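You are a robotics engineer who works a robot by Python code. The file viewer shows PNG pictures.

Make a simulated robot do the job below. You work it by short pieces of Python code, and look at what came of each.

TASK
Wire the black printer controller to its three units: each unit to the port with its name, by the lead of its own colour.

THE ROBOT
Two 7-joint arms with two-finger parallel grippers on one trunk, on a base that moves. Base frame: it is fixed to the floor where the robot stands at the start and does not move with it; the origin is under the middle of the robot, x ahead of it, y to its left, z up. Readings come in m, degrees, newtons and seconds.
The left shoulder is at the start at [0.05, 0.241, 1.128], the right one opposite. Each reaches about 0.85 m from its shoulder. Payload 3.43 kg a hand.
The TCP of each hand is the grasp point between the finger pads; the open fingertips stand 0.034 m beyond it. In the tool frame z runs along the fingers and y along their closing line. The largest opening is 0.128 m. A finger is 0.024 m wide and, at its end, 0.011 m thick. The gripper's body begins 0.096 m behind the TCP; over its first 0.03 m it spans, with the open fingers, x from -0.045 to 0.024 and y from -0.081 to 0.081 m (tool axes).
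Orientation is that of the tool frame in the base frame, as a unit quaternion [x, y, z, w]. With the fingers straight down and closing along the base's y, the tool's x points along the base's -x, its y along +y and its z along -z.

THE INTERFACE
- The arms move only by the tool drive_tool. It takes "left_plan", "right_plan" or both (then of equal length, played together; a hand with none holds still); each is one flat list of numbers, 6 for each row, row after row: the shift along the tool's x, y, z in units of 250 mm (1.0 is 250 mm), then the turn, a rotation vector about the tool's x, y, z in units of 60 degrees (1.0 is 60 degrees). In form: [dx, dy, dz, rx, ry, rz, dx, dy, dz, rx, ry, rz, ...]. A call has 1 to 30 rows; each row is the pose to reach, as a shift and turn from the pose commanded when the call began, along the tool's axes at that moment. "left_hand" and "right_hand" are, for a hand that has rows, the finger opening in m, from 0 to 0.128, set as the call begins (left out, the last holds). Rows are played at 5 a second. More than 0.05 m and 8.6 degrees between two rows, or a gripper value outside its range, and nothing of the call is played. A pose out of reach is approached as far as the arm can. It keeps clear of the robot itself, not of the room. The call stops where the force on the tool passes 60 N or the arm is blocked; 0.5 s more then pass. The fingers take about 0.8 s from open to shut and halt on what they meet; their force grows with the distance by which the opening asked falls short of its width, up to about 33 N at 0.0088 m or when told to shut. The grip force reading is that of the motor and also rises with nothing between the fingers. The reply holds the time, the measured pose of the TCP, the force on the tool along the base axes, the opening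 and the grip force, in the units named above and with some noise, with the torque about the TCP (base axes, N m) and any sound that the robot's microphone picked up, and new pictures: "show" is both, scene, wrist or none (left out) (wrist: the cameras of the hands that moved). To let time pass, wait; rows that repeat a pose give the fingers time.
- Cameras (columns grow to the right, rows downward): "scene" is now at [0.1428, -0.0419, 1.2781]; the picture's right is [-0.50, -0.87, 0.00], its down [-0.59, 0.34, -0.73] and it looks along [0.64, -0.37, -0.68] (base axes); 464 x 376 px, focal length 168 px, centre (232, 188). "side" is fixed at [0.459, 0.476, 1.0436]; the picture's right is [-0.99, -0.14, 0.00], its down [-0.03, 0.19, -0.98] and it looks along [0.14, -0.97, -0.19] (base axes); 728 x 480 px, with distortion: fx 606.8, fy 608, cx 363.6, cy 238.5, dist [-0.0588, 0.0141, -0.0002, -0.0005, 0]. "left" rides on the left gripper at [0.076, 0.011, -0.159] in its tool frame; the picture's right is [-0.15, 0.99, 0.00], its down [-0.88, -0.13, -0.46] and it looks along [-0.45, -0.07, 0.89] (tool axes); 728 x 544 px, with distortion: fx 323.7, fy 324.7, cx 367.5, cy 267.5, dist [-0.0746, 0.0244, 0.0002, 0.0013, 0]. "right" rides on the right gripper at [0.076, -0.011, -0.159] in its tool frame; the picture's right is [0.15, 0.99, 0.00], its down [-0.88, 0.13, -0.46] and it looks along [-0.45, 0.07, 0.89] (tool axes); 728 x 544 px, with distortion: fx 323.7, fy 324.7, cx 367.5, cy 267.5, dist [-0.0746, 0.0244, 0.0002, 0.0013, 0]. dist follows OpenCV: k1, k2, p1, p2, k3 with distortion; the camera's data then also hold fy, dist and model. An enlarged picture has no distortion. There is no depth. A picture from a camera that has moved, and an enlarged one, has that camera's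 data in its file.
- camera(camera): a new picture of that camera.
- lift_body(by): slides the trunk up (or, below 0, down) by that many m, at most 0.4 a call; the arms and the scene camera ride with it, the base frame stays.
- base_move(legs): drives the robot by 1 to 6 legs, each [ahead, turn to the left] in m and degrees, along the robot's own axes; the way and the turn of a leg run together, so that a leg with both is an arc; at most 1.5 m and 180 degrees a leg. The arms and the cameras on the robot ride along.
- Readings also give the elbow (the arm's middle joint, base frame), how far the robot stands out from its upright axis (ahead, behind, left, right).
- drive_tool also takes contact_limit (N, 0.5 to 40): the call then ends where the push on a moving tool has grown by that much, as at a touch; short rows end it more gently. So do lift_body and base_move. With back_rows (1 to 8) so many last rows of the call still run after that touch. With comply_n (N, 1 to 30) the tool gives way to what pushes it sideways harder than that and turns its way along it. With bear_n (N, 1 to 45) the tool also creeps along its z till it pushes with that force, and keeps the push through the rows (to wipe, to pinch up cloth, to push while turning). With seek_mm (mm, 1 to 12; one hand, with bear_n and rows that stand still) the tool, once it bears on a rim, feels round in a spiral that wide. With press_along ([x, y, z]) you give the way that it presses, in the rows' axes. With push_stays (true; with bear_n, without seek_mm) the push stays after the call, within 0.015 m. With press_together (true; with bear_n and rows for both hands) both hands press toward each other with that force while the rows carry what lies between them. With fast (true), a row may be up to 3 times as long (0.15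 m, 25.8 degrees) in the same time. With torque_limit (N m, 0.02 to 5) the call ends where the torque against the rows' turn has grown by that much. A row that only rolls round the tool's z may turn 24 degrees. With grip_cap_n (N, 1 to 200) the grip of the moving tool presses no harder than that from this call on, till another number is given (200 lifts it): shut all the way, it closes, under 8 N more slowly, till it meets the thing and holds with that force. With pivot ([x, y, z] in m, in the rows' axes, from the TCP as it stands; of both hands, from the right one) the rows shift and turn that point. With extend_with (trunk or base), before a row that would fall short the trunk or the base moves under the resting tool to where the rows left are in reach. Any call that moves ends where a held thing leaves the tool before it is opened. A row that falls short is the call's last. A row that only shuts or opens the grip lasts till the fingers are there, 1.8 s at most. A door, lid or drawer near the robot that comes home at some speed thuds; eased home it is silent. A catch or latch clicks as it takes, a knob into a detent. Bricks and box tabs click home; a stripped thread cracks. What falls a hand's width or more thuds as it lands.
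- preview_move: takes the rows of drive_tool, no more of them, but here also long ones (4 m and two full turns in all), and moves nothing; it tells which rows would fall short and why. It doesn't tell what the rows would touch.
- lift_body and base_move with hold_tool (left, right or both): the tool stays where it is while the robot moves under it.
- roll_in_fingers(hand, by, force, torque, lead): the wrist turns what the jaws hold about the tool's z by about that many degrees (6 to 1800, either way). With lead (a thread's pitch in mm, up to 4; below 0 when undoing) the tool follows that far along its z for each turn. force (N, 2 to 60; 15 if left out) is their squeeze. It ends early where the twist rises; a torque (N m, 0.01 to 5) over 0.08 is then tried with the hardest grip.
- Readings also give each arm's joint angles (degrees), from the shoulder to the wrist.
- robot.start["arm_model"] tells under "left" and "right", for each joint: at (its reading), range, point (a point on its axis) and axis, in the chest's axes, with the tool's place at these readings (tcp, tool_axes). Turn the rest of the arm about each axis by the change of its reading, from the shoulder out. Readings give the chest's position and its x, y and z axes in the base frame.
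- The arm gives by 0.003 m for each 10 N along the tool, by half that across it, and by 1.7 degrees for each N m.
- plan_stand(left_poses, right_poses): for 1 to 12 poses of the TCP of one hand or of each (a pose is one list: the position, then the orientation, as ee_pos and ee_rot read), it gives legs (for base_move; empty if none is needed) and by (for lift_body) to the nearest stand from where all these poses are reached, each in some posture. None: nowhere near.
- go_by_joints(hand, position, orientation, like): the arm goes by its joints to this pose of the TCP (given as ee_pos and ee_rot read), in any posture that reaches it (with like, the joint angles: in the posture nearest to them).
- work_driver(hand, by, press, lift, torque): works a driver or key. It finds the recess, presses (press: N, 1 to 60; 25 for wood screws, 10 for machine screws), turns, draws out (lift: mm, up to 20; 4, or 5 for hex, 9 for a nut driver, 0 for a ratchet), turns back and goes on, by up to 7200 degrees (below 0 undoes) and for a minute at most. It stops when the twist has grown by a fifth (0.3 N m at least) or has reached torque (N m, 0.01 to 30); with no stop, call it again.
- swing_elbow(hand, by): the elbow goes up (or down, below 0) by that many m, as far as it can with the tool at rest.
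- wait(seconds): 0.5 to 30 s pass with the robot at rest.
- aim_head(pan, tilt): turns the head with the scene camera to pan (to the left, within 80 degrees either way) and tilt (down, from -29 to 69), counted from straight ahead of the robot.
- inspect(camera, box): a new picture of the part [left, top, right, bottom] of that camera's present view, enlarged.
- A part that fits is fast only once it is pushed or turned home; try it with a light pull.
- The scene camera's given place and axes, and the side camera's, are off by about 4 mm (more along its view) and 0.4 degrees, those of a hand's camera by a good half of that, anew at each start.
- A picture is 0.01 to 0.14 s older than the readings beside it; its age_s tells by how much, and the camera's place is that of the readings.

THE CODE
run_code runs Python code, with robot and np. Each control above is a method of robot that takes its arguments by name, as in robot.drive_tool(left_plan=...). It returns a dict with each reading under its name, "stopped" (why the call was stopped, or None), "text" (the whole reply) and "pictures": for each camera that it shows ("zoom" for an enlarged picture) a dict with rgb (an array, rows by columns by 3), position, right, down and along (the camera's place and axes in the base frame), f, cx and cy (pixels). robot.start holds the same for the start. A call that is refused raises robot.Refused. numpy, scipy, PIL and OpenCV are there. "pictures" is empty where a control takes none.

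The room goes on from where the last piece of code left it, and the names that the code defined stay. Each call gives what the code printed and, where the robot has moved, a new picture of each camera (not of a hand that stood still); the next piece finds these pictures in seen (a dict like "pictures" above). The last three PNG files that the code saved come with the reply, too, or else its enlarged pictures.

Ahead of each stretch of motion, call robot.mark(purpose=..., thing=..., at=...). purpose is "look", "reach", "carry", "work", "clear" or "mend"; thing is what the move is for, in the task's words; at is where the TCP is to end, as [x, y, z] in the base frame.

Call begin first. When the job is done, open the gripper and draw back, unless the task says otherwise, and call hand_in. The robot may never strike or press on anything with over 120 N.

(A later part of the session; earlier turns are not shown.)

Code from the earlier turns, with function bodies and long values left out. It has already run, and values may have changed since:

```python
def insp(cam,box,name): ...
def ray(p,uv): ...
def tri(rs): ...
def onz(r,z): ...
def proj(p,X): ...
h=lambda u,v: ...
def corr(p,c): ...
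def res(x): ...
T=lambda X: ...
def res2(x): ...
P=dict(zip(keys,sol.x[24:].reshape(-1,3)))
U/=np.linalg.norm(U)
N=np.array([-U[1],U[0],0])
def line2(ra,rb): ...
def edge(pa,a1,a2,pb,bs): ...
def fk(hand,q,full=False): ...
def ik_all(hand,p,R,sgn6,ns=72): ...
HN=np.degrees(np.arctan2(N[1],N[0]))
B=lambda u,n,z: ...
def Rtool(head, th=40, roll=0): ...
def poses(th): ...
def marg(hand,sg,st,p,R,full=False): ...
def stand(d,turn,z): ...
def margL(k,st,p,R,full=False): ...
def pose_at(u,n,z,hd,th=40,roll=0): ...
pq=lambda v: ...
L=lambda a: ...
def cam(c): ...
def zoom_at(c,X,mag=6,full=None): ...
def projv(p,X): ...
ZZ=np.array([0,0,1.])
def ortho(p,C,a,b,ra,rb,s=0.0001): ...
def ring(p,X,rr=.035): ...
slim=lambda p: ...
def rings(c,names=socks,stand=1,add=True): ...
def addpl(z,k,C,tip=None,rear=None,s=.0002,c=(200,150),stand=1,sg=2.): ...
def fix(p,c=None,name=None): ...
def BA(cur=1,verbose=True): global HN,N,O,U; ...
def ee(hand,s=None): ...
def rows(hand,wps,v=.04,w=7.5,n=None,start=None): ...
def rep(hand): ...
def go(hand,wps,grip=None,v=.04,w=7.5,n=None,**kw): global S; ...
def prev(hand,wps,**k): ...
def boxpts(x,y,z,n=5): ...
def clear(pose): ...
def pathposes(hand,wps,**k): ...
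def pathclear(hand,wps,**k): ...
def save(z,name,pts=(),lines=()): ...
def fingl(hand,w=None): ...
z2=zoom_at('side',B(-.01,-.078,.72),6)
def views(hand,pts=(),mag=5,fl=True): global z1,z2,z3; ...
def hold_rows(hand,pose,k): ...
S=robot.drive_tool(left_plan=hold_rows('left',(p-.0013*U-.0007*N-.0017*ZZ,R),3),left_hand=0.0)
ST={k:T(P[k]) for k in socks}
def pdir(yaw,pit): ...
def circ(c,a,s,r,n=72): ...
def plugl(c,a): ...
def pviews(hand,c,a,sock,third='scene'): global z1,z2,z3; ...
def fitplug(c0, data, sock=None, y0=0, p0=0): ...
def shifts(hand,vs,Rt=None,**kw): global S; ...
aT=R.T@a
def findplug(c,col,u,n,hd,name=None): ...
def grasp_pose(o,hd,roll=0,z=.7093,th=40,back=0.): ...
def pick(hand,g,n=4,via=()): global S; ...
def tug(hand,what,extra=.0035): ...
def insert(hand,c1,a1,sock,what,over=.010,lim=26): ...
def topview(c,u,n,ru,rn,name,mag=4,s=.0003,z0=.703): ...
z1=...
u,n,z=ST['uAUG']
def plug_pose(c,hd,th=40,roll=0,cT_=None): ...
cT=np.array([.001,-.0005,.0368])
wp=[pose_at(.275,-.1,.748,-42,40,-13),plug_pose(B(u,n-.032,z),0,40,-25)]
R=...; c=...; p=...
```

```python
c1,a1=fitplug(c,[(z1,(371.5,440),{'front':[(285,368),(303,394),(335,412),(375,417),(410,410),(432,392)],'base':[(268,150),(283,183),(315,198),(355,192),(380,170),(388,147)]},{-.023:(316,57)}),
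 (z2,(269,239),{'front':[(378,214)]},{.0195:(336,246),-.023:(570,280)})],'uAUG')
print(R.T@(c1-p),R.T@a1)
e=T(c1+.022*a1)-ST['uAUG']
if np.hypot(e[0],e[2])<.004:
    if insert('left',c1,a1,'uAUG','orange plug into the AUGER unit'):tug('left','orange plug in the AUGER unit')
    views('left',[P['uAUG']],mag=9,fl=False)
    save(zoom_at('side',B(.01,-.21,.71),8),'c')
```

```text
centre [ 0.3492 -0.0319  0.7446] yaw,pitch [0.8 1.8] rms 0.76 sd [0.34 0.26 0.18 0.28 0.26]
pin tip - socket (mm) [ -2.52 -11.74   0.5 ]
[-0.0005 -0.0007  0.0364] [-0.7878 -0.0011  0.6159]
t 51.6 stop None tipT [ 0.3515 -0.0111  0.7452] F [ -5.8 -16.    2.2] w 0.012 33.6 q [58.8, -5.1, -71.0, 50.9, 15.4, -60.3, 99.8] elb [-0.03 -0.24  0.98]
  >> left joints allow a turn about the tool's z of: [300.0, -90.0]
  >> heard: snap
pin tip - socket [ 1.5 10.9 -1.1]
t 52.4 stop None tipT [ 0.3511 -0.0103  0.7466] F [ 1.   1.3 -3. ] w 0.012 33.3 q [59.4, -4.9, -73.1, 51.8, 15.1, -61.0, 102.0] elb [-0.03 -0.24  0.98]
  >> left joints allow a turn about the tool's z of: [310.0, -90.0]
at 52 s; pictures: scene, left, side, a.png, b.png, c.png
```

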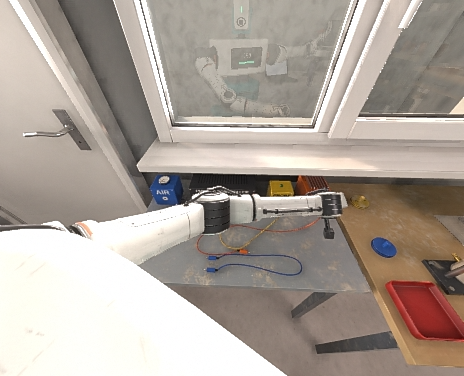

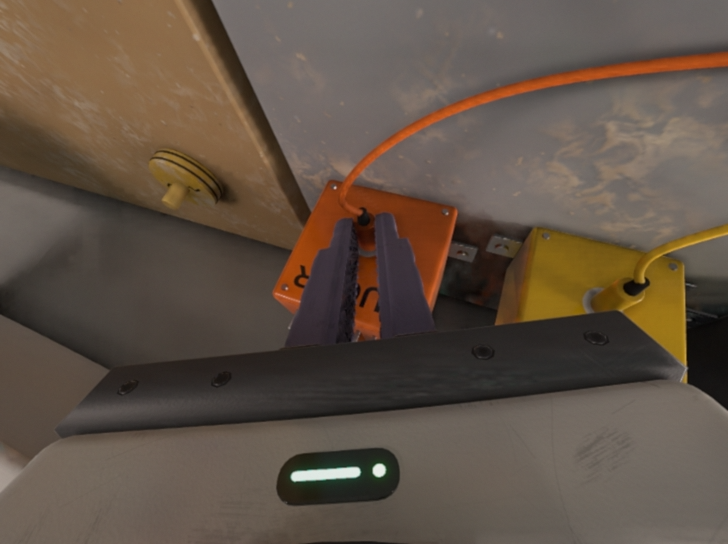

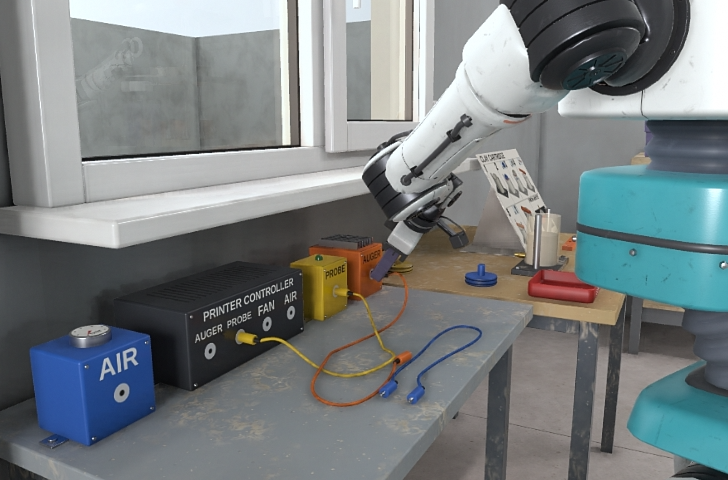

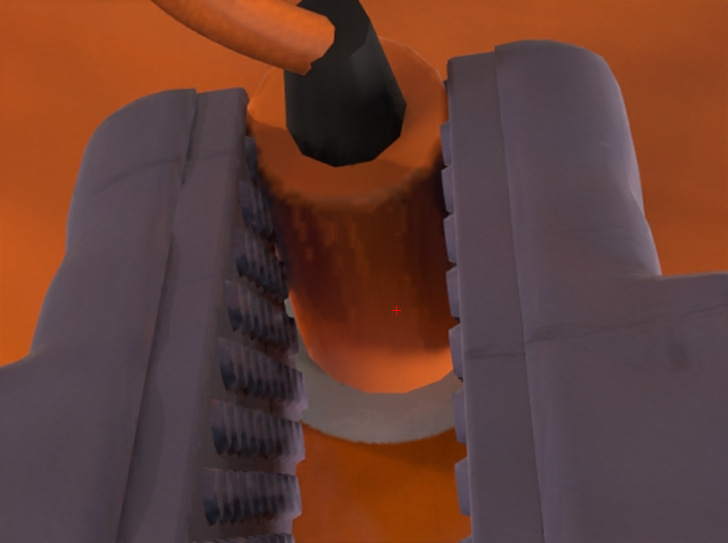

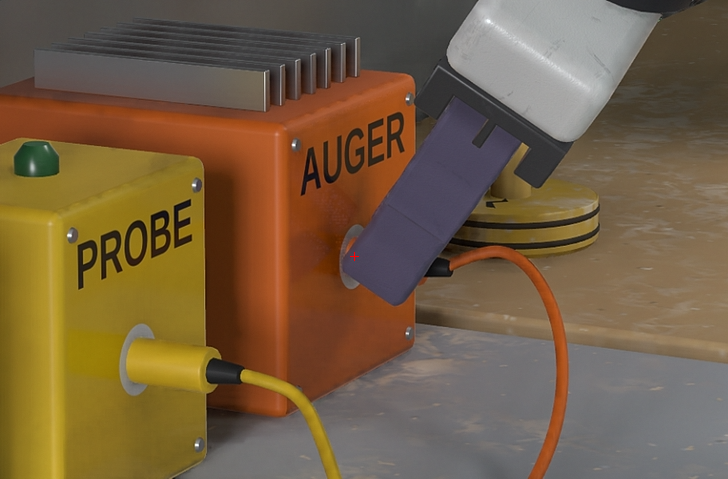

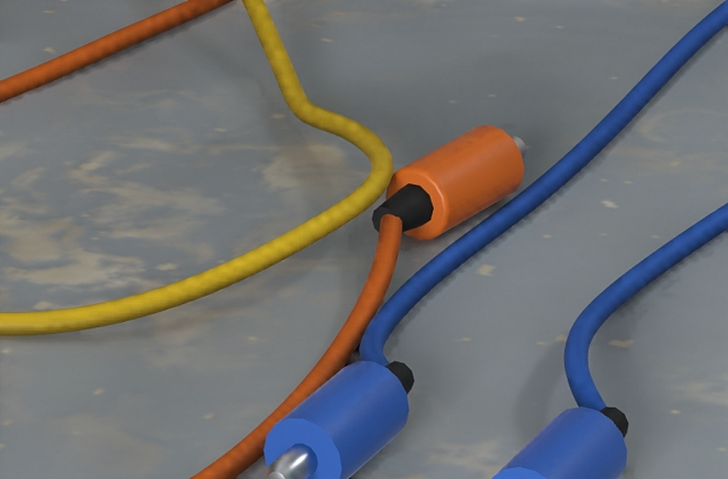

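```python
shifts('left',[-.0015*N])
p,R=ee('left')
o2=findplug('scene','o',.055,-.2,-98)
hov=grasp_pose(o2,o2[2],0,z=.732,back=-.019)
wp=[(p-.03*R[:,2],R),pose_at(.24,-.125,.78,-45,40,-10),pose_at(.095,-.197,.752,-90,40,0),hov]
prev('left',wp+[grasp_pose(o2,o2[2])])
if np.array(S['left_wrist_force'])@N>1.5 and pathclear('left',wp)>.012:
    robot.mark(purpose="clear",thing="orange plug in the AUGER unit",at=L(wp[0][0]))
    shifts('left',[.0015*N+.0005*U],left_hand=.023)
    robot.mark(purpose="reach",thing="second plug of the orange lead",at=L(grasp_pose(o2,o2[2])[0]))
    go('left',wp)
    z1=zoom_at('left',B(o2[0],o2[1],.712),4);save(z1,'a',[],plugl(B(o2[0],o2[1],.707),pdir(o2[2],0)))
    z2=zoom_at('side',B(o2[0],o2[1],.712),8);save(z2,'b',[],plugl(B(o2[0],o2[1],.707),pdir(o2[2],0)))
    z3=zoom_at('right',B(o2[0],o2[1],.712),8);save(z3,'c',[],plugl(B(o2[0],o2[1],.707),pdir(o2[2],0)))
```

```text
t 52.8 stop None tipT [ 0.3509 -0.0103  0.7467] F [ 4.2  4.8 -3. ] w 0.012 33.2 q [59.2, -4.7, -73.2, 52.3, 14.6, -61.1, 102.3] elb [-0.03 -0.24  0.97]
  >> left joints allow a turn about the tool's z of: [310.0, -90.0]
scene o [   0.0553   -0.2006 -100.374 ] med err 0.15
20 every row is in reach
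{'sill': (0.036, 'box'), 'boxes': (0.082, 'rail'), 'table': (0.101, 'rail')}
t 53.9 stop None tipT [ 0.3525 -0.0123  0.7455] F [-0.2  0.6  0.6] w 0.0234 0.0 q [59.2, -4.7, -73.0, 52.3, 15.1, -61.2, 102.1] elb [-0.03 -0.24  0.97]
  >> left joints allow a turn about the tool's z of: [300.0, -90.0]
t 58.2 stop None tipT [ 0.0723 -0.2036  0.7323] F [-0.5  0.7 -0.1] w 0.0234 0.1 q [71.5, 63.6, -106.7, 117.1, 83.1, -26.8, -25.5] elb [-0.37 -0.2   1.07]
  >> left joints allow a turn about the tool's z of: [160.0, -200.0]
at 58 s; pictures: scene, left, side, a.png, b.png, c.png
```

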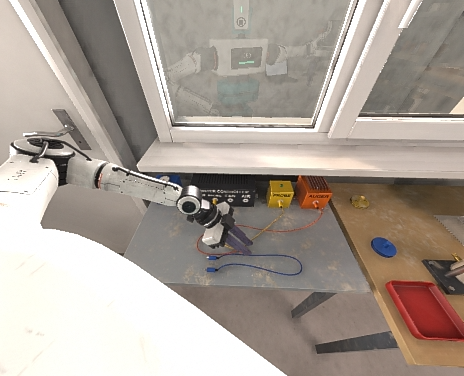

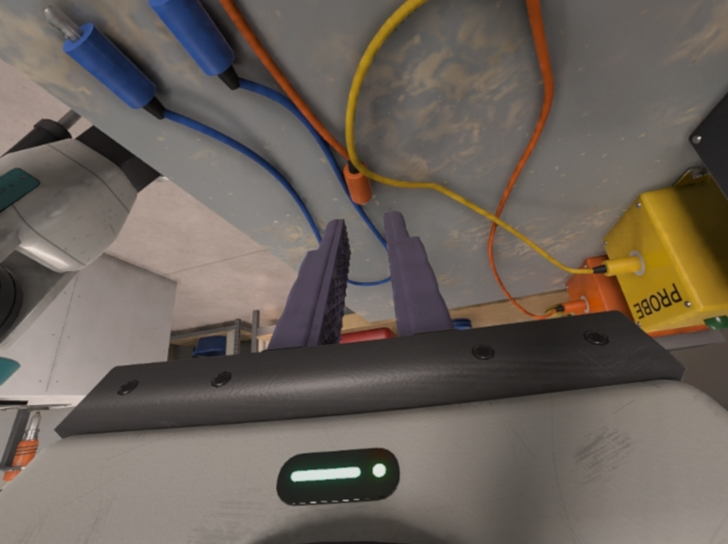

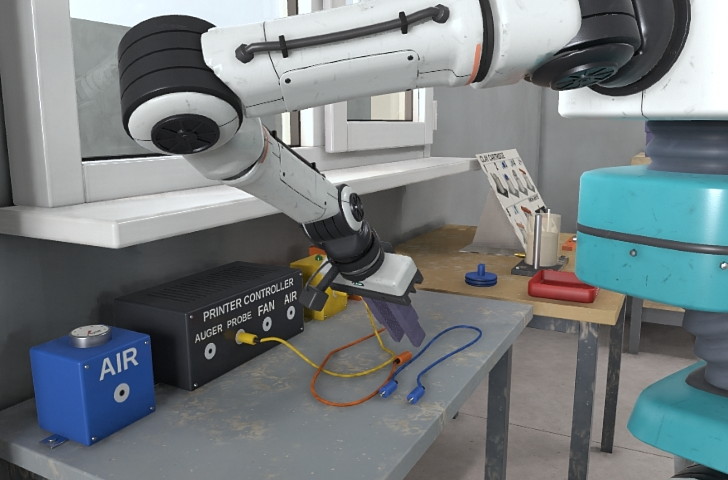

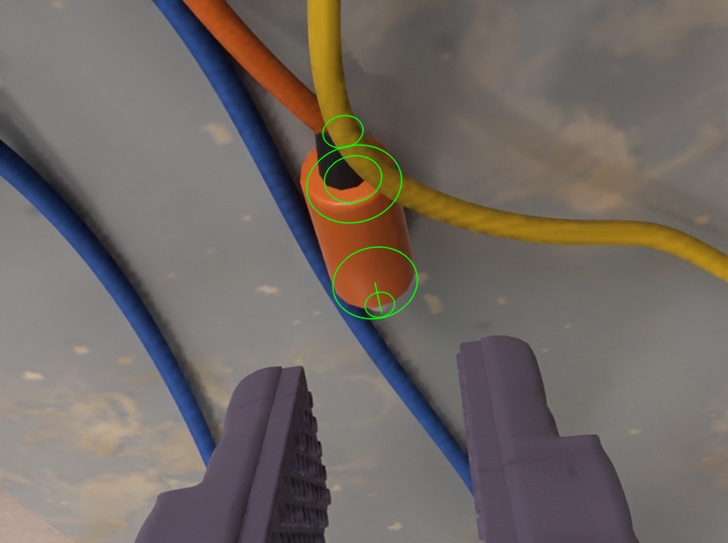

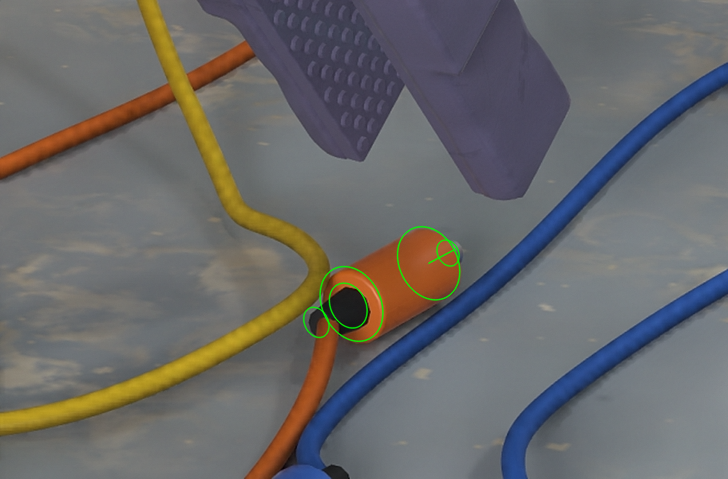

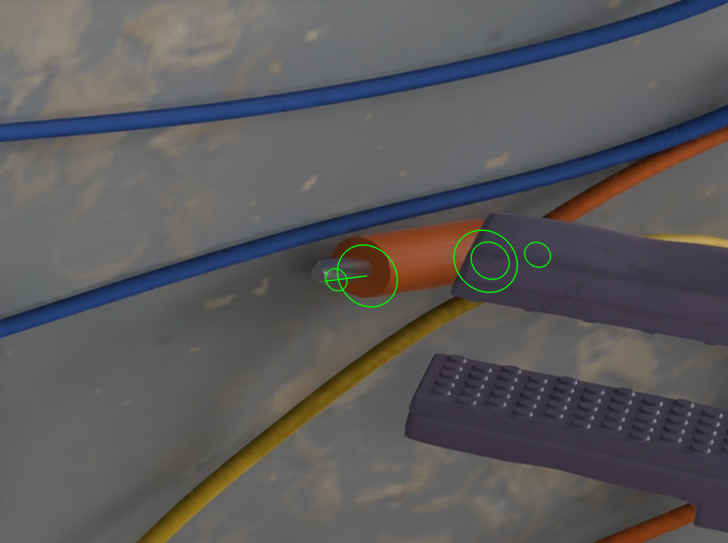

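```python
o2=(.0543,-.2012,-100.4)
go('left',[grasp_pose(o2,o2[2],0,z=.714,back=-.018),grasp_pose(o2,o2[2],0,z=.7128,back=-.001)],n=7,contact_limit=5)
if not S['stopped']:
    l=pdir(o2[2]+90,0)*.0078
    g1=grasp_pose(o2,o2[2],0,z=.7122,back=-.001);g2=grasp_pose(o2,o2[2],0,z=.7093)
    go('left',[(g1[0]+l,g1[1]),(g2[0]+l,g2[1])],grip=.018,n=5,contact_limit=5)
views('left',mag=4)
```

```text
t 60.2 stop None tipT [ 0.0547 -0.2011  0.7135] F [-0.6 -0.3 -0.3] w 0.0234 0.0 q [69.9, 64.8, -108.8, 114.6, 88.9, -24.1, -34.3] elb [-0.37 -0.21  1.07]
  >> left joints allow a turn about the tool's z of: [140.0, -200.0]
t 62.1 stop stopped in row 5 (left hand): the force on the tool changed by as much as was asked; the commanded pose now lies on the row's line, as far along as the tool got tipT [ 0.0589 -0.1966  0.7104] F [ 0.7 -0.6  0.2] w 0.0184 0.1 q [69.8, 64.1, -108.2, 113.4, 89.7, -24.4, -35.3] elb [-0.37 -0.21  1.07]
  >> left joints allow a turn about the tool's z of: [140.0, -200.0]
  >> stopped in row 5 (left hand): the force on the tool changed by as much as was asked; the commanded pose now lies on the row's line, as far along as the tool got
at 62 s; pictures: scene, left, side, a.png, b.png, c.png
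```

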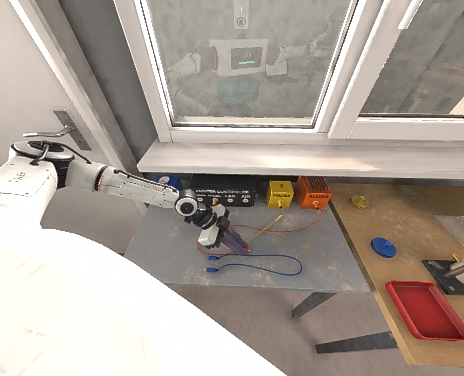

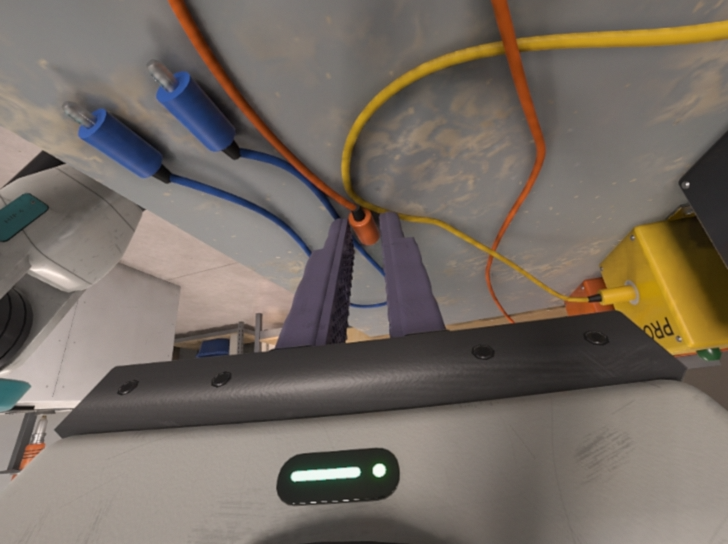

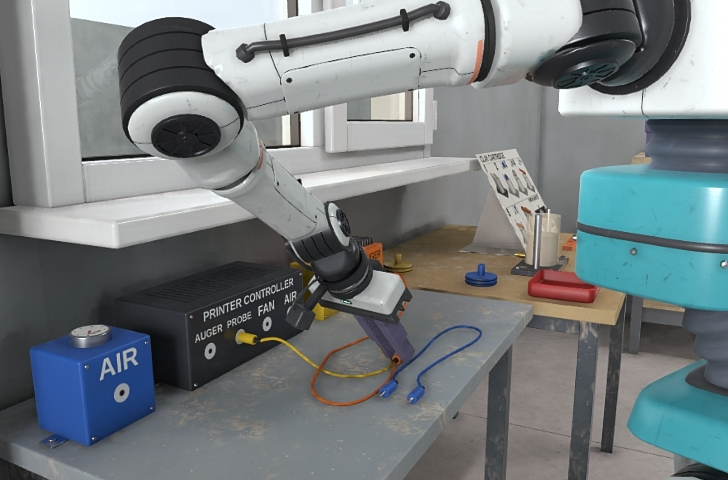

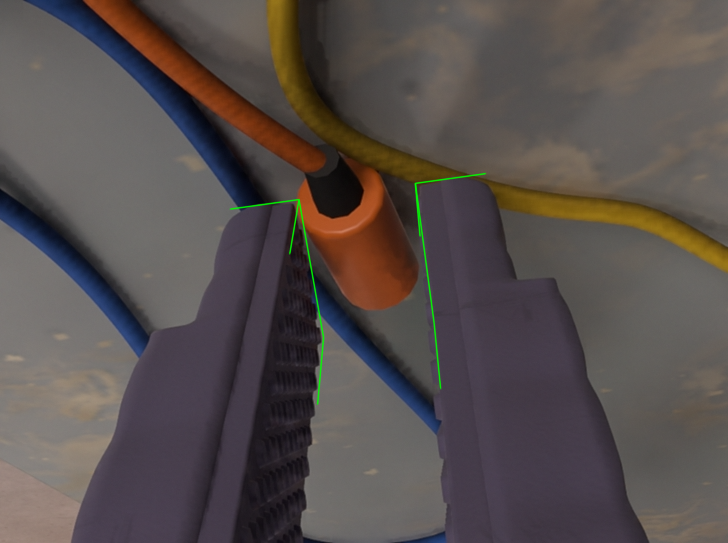

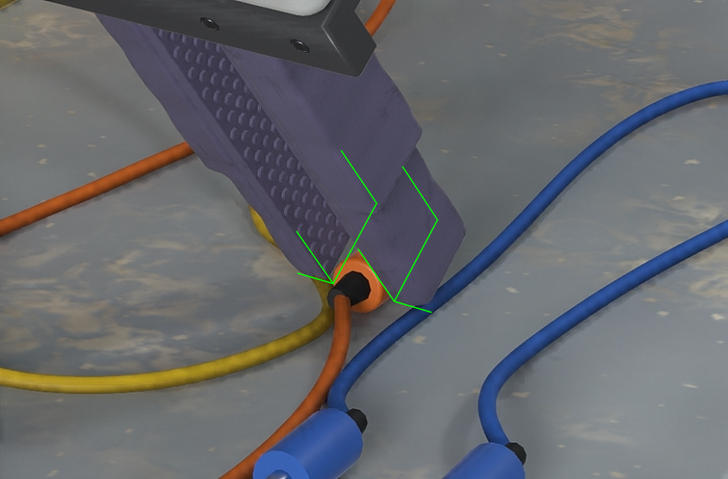

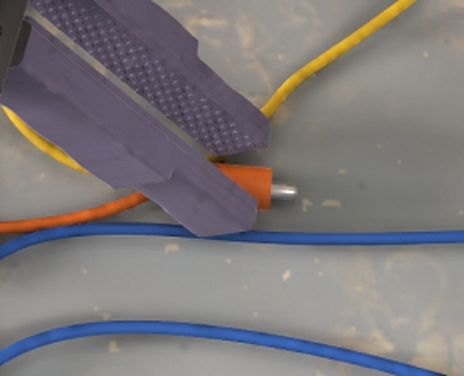

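```python
p,R=ee('left')
for z_,uv,nm in[(z1,(323,160),'end w'),(z1,(339,196),'rear face w'),(z2,(338,300),'end s'),(z2,(356,287),'rear face s'),(z3,(297,192),'tip c'),(z3,(272,190),'front c')]:
    print(nm,T(onz(ray(fix(z_),uv),.707)))
save(z3,'c',[],fingl('left'))
z4=zoom_at('right',B(o2[0],o2[1],.712),9);save(z4,'b',[],fingl('left'))
```

```text
end w [ 0.0332 -0.1951  0.707 ]
rear face w [ 0.0432 -0.196   0.707 ]
end s [ 0.0331 -0.1958  0.707 ]
rear face s [ 0.0426 -0.1962  0.707 ]
tip c [ 0.079  -0.1971  0.707 ]
front c [ 0.0704 -0.1967  0.707 ]
at 62 s; pictures: c.png, b.png
```

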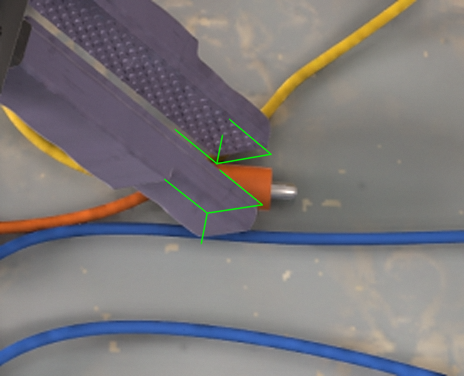

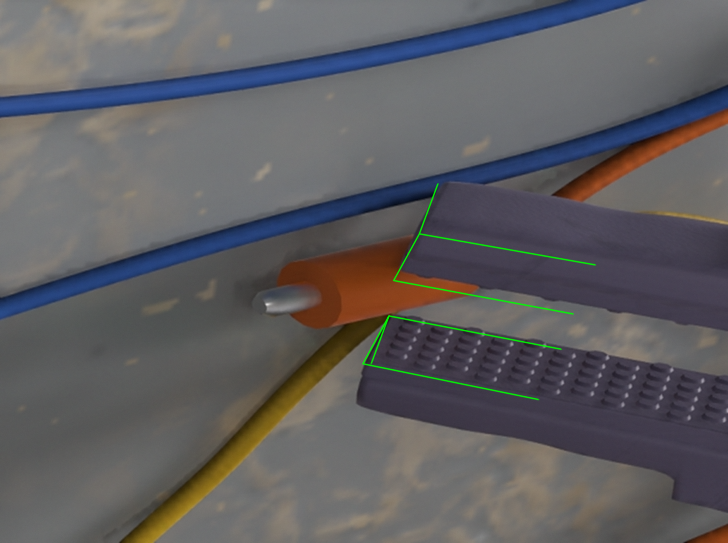

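```python
shifts('left',[-.0025*pdir(-100,0)-.0003*ZZ],left_hand=0.0)
views('left')
z4=zoom_at('right',B(o2[0],o2[1],.712),9);save(z4,'b')
```

```text
t 62.7 stop None tipT [ 0.054  -0.1958  0.7114] F [0.6 0.1 2.8] w 0.0128 32.6 q [69.5, 64.9, -108.3, 113.8, 89.3, -23.9, -35.1] elb [-0.37 -0.21  1.07]
  >> left joints allow a turn about the tool's z of: [130.0, -240.0]
at 63 s; pictures: scene, left, side, a.png, c.png, b.png
```

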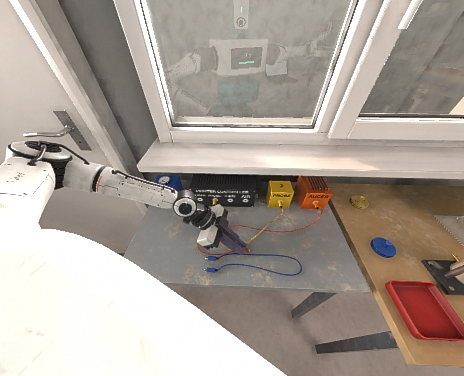

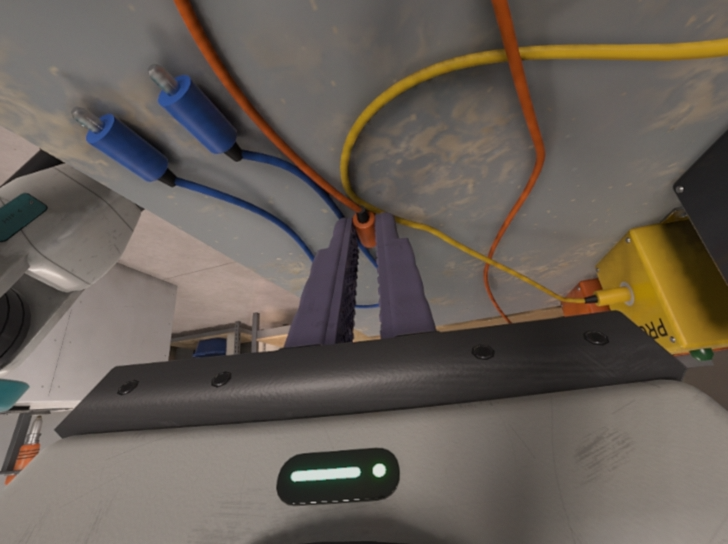

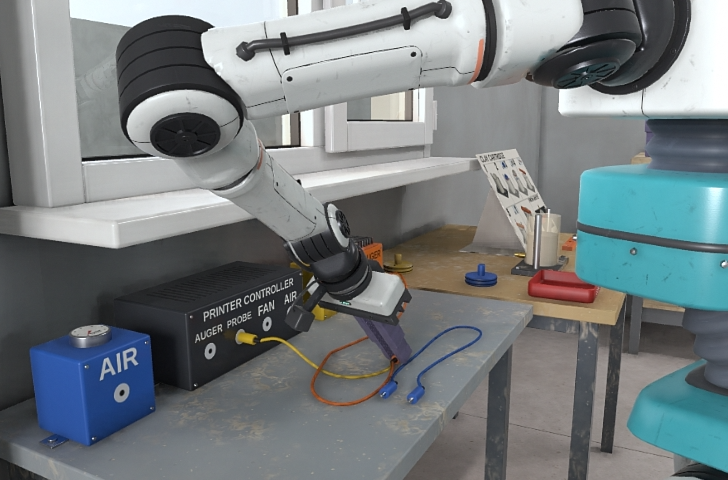

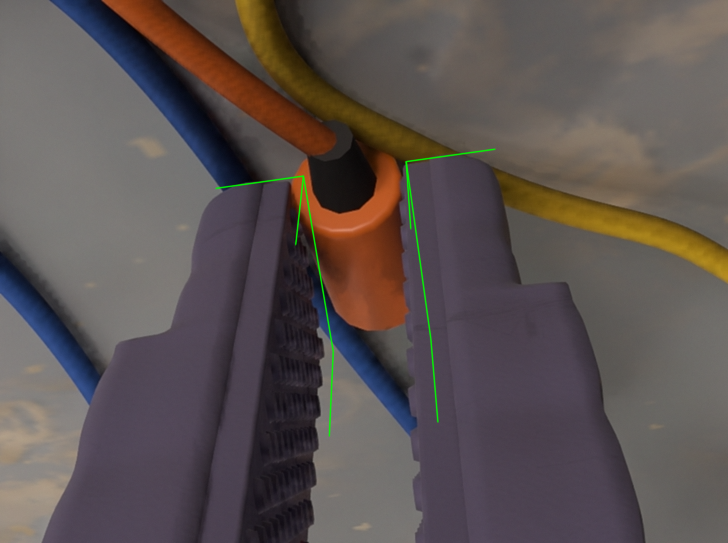

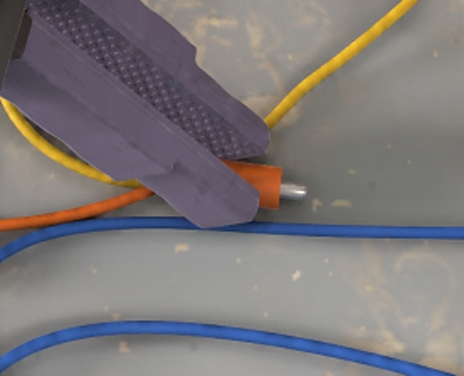

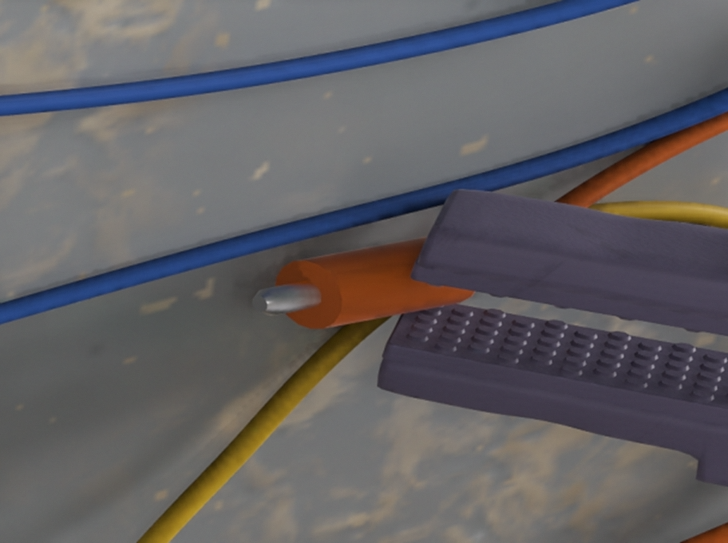

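```python
p,R=ee('left');cT2=R.T@(B(.0563,-.1963,.707)-p);print(cT2)
u,n,z=ST['cAUG']
wp=[pose_at(.048,-.19,.737,-97,40,0),pose_at(-.02,-.125,.765,-68,40,0),pose_at(-.105,-.065,.762,-22,40,0),plug_pose(B(u,n-.033,z),0,40,0,cT2)]
prev('left',wp)
if pathclear('left',wp)>.012:
    robot.mark(purpose="carry",thing="orange plug to the controller's AUGER port",at=L(plug_pose(B(u,n-.013,z),0,40,0,cT2)[0]))
    go('left',wp,v=.03)
    p,R=ee('left');c=p+R@cT2;a=R@aT
    pviews('left',c,a,'cAUG')
    topview('scene',-.05,-.18,.15,.11,'c',5)
```

```text
[ 0.001  -0.0001  0.0389]
17 every row is in reach
{'sill': (0.04, 'rail'), 'boxes': (0.094, 'rail'), 'table': (0.099, 'cam')}
t 67.3 stop None tipT [-0.128  -0.0323  0.7488] F [-0.1 -0.1 -0.2] w 0.0127 32.8 q [62.2, 71.6, -97.2, 126.2, 19.5, -73.1, 101.9] elb [-0.4  -0.23  1.07]
  >> left joints allow a turn about the tool's z of: [290.0, -80.0]
at 67 s; pictures: scene, left, side, a.png, b.png, c.png
```

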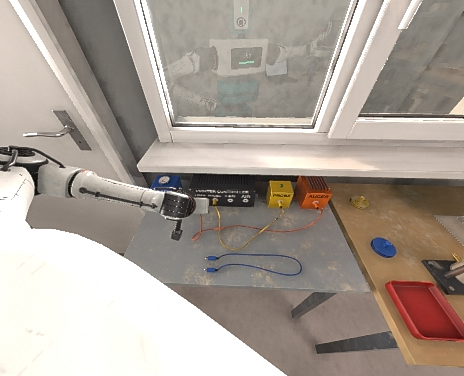

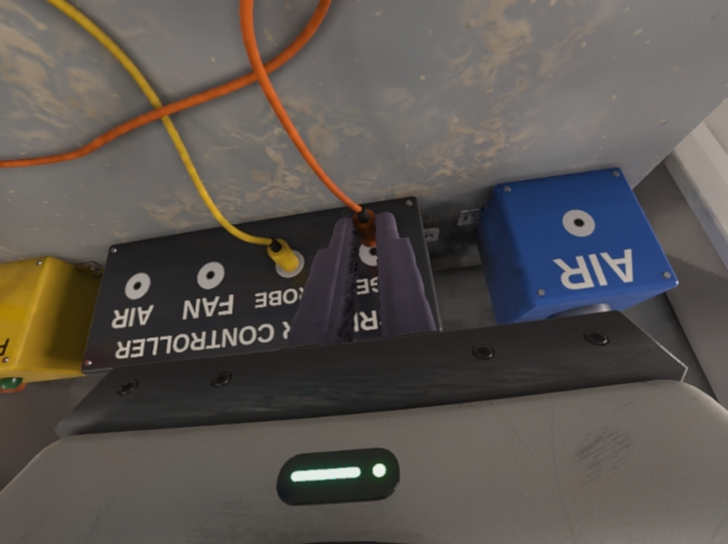

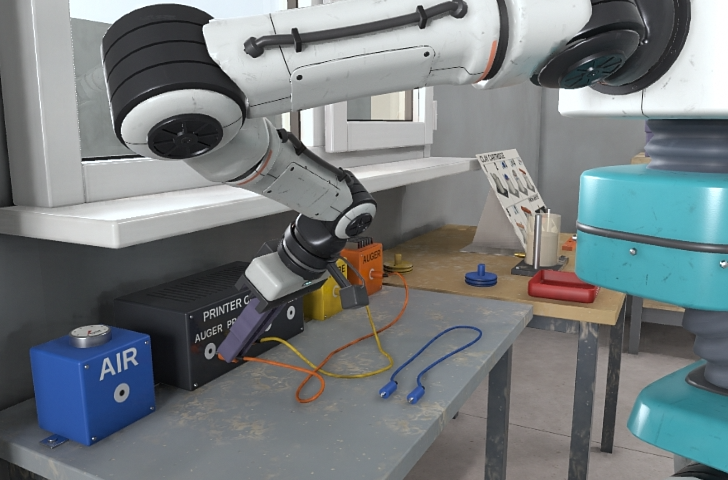

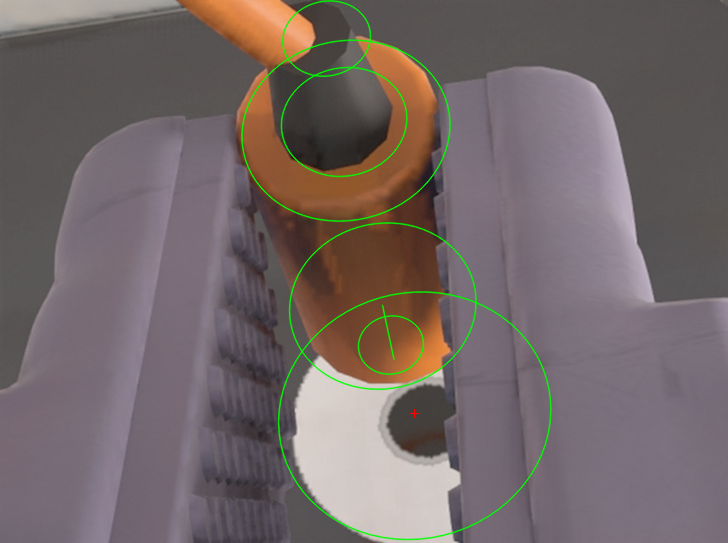

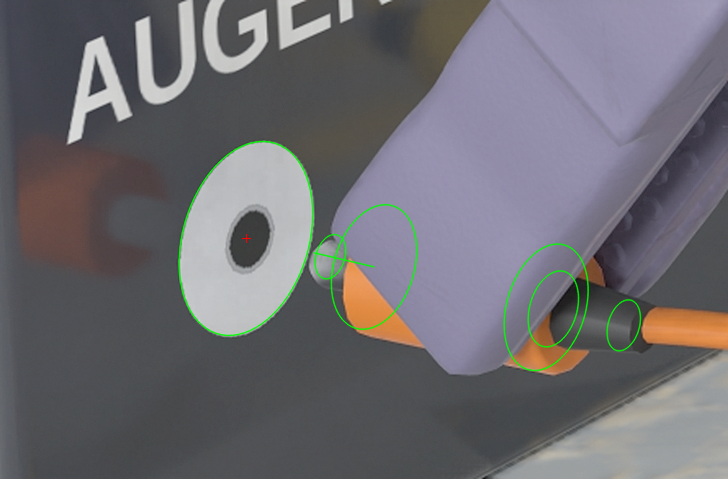

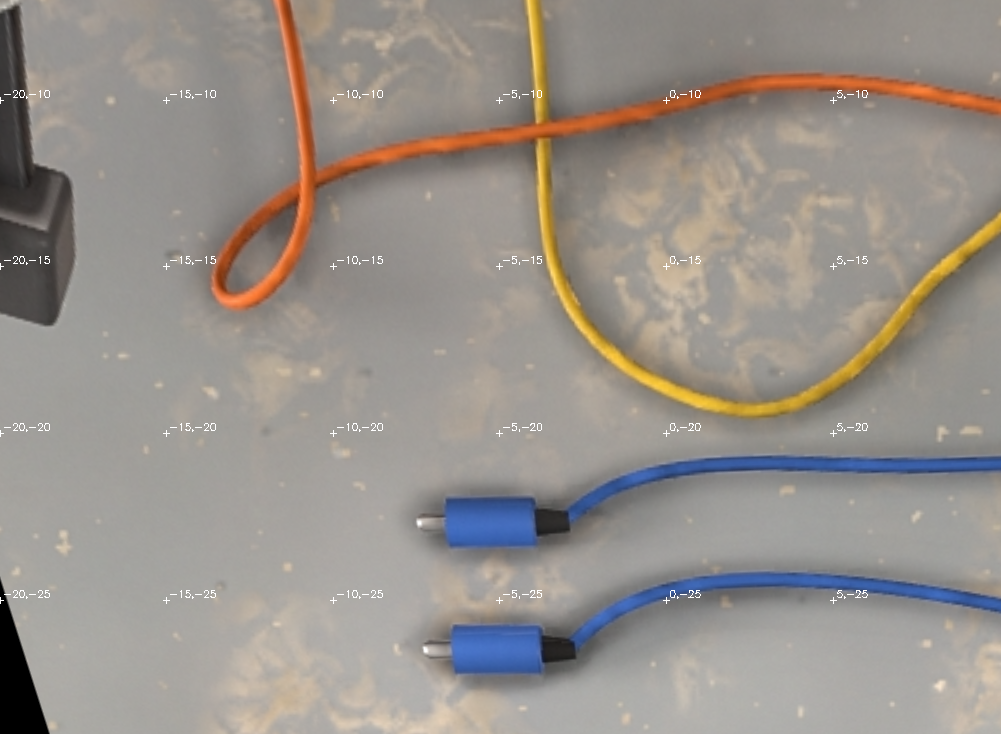

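```python
c1,a1=fitplug(c,[(z1,(428,421),{'front':[(315,352),(338,372),(370,383),(410,381),(440,367),(451,352)],'back':[(237,125),(248,88),(262,70),(362,36),(400,48),(424,70),(436,95)],'base':[(276,135),(295,160),(325,170),(362,162),(387,138),(392,108)]},{-.023:(318,36)}),
 (z2,(250,239),{'front':[(343,295),(352,326)],'back':[(555,375),(586,355),(603,280)]},{.0195:(329,261),-.023:(637,329)})],'cAUG')
print(R.T@(c1-p),R.T@a1)
e=T(c1+.022*a1)-ST['cAUG']
if np.hypot(e[0],e[2])<.004:
    if insert('left',c1,a1,'cAUG',"orange plug into the controller's AUGER port",over=.011):tug('left','orange plug in the AUGER port',.004)
    views('left',[P['cAUG']],mag=9,fl=False)
```

```text
centre [-0.127  -0.0304  0.7434] yaw,pitch [1.2 0.3] rms 1.13 sd [0.14 0.1  0.1  0.27 0.23]
pin tip - socket (mm) [ 0.7  -9.78 -1.28]
[ 0.002  -0.001   0.0394] [-0.77    0.0243  0.6376]
t 70.0 stop None tipT [-0.1285 -0.0125  0.7492] F [ -2.9 -19.1   3. ] w 0.0123 32.7 q [63.9, 71.8, -95.6, 122.0, 25.2, -69.0, 96.1] elb [-0.4  -0.23  1.08]
  >> left joints allow a turn about the tool's z of: [290.0, -80.0]
  >> heard: snap
pin tip - socket [ 0.6  9.8 -1.7]
t 70.9 stop None tipT [-0.1293 -0.0128  0.7496] F [-1.   4.8 -2.8] w 0.0123 32.9 q [62.7, 72.0, -95.6, 123.2, 21.9, -69.9, 98.2] elb [-0.4  -0.23  1.07]
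  >> left joints allow a turn about the tool's z of: [290.0, -80.0]
at 71 s; pictures: scene, left, side, a.png, b.png, c.png
```

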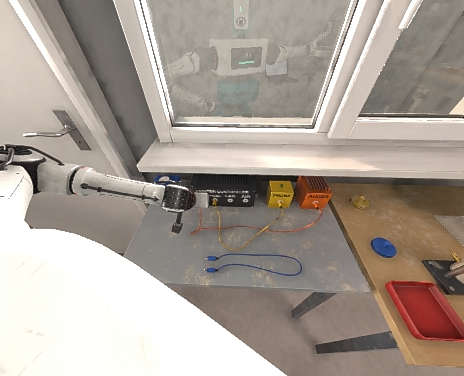

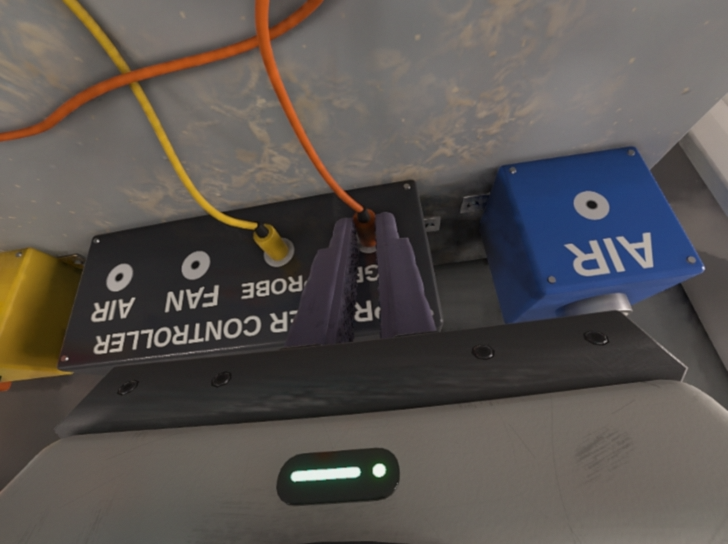

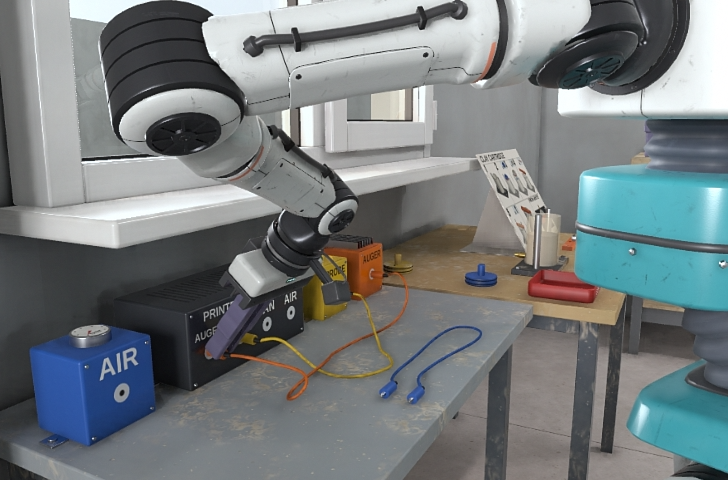

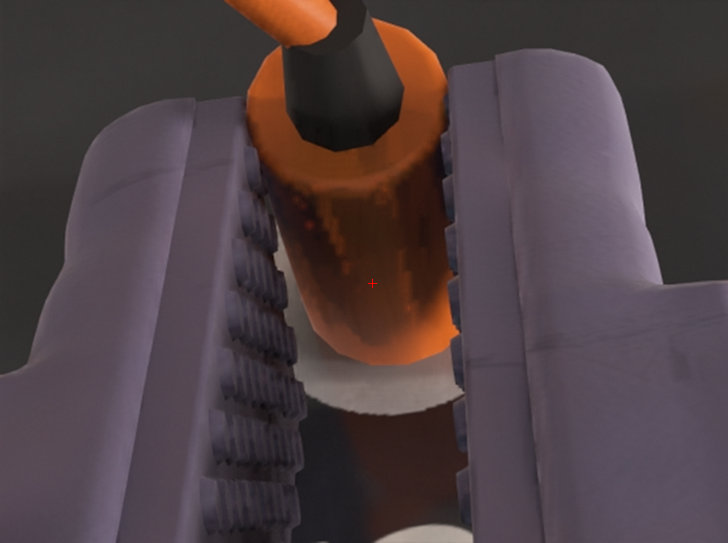

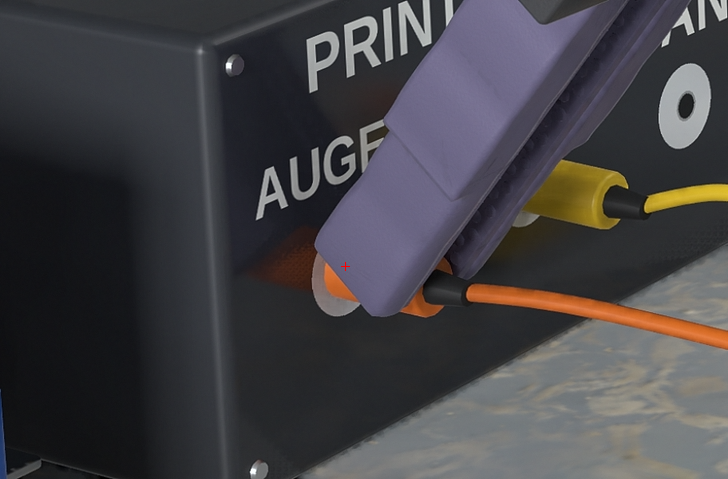

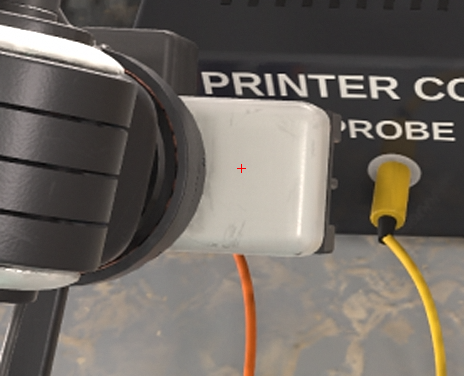

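```python
p,R=ee('left')
wp=[(p-.03*R[:,2],R),pose_at(-.14,-.11,.795,0,18,0)]
prev('left',wp)
if pathclear('left',wp)>.012:
    robot.mark(purpose="clear",thing="orange plug in the AUGER port",at=L(wp[-1][0]))
    shifts('left',[.002*N],left_hand=.03)
    go('left',wp)
cu,cn_,_=T(np.array(S['chest position']));ca=np.array(S['chest axes'])[0];h0=np.degrees(np.arctan2(ca[1],ca[0]))-HN;print(cu,cn_,h0)
J={'b1':pose_at(-.052,-.228,.709,90),'b2':pose_at(-.05,-.267,.709,90),'b2h':pose_at(-.05,-.267,.735,90),'b2^':pose_at(-.1,-.22,.765,80),'b1^':pose_at(-.02,-.13,.765,55),'cAIR-':pose_at(.064,-.04,.75,0),'cAIR--':pose_at(.064,-.035,.775,0)}
for ro in(0,15,25):J['uAIR%d'%ro]=pose_at(-.277,0,.748,0,40,ro)
for hd in(5,10,15,20,25):print(hd,[(k,round(marg('right',-1,(cu,cn_,hd,1.128),*v))) for k,v in J.items()])
print(marg('right',-1,(cu,cn_,15,1.128),*J['uAIR25'],True))
b1=findplug('scene','b',-.052,-.228,90);b2=findplug('scene','b',-.05,-.267,90)
insp('side',[180,250,440,420],'a')
```

```text
6 every row is in reach
{'sill': (0.037, 'box'), 'boxes': (0.107, 'rail'), 'table': (0.135, 'cam')}
t 71.6 stop None tipT [-0.1278 -0.0137  0.75  ] F [-0.3 -0.1 -0.7] w 0.0303 0.1 q [62.6, 72.0, -95.7, 123.2, 21.7, -69.6, 98.0] elb [-0.4  -0.23  1.07]
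  >> left joints allow a turn about the tool's z of: [290.0, -80.0]
t 73.4 stop None tipT [-0.1402 -0.111   0.7947] F [ 0.1 -0.1  0.5] w 0.0303 0.1 q [70.2, 80.1, -86.5, 133.3, 58.6, -78.4, 85.1] elb [-0.43 -0.25  1.1 ]
  >> left joints allow a turn about the tool's z of: [260.0, -80.0]
-0.002526739008683505 -0.6105211069727146 -27.454984913553062
5 [('b1', 37), ('b2', 29), ('b2h', 26), ('b2^', 30), ('b1^', 30), ('cAIR-', 40), ('cAIR--', 38), ('uAIR0', -99), ('uAIR15', -99), ('uAIR25', 0)]
10 [('b1', 32), ('b2', 25), ('b2h', 22), ('b2^', 26), ('b1^', 25), ('cAIR-', 35), ('cAIR--', 33), ('uAIR0', -99), ('uAIR15', 0), ('uAIR25', 9)]
15 [('b1', 28), ('b2', 22), ('b2h', 18), ('b2^', 22), ('b1^', 21), ('cAIR-', 30), ('cAIR--', 29), ('uAIR0', -99), ('uAIR15', 9), ('uAIR25', 17)]
20 [('b1', 24), ('b2', 18), ('b2h', 14), ('b2^', 17), ('b1^', 17), ('cAIR-', 26), ('cAIR--', 24), ('uAIR0', 2), ('uAIR15', 18), ('uAIR25', 25)]
25 [('b1', 21), ('b2', 15), ('b2h', 11), ('b2^', 14), ('b1^', 13), ('cAIR-', 22), ('cAIR--', 20), ('uAIR0', 13), ('uAIR15', 26), ('uAIR25', 32)]
(array([ 65.,  -6., -89.,  57.,  23., -56., 106.]), 17, array([ 0.33, -0.19, -0.13]))
scene b [-0.0523 -0.2281 92.8392] med err 0.58
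scene b [-0.0501 -0.266  93.8251] med err 0.65
a (479, 728, 3) {'position': array([0.459 , 0.476 , 1.0436]), 'right': array([-0.99  , -0.1409,  0.    ]), 'down': array([-0.0266,  0.187 , -0.982 ]), 'along': array([ 0.1383, -0.9722, -0.1888]), 'f': 1683.7, 'cx': 514.4, 'cy': -30.4, 'age_s': 0.09}
at 73 s; pictures: scene, left, side, a.png
```

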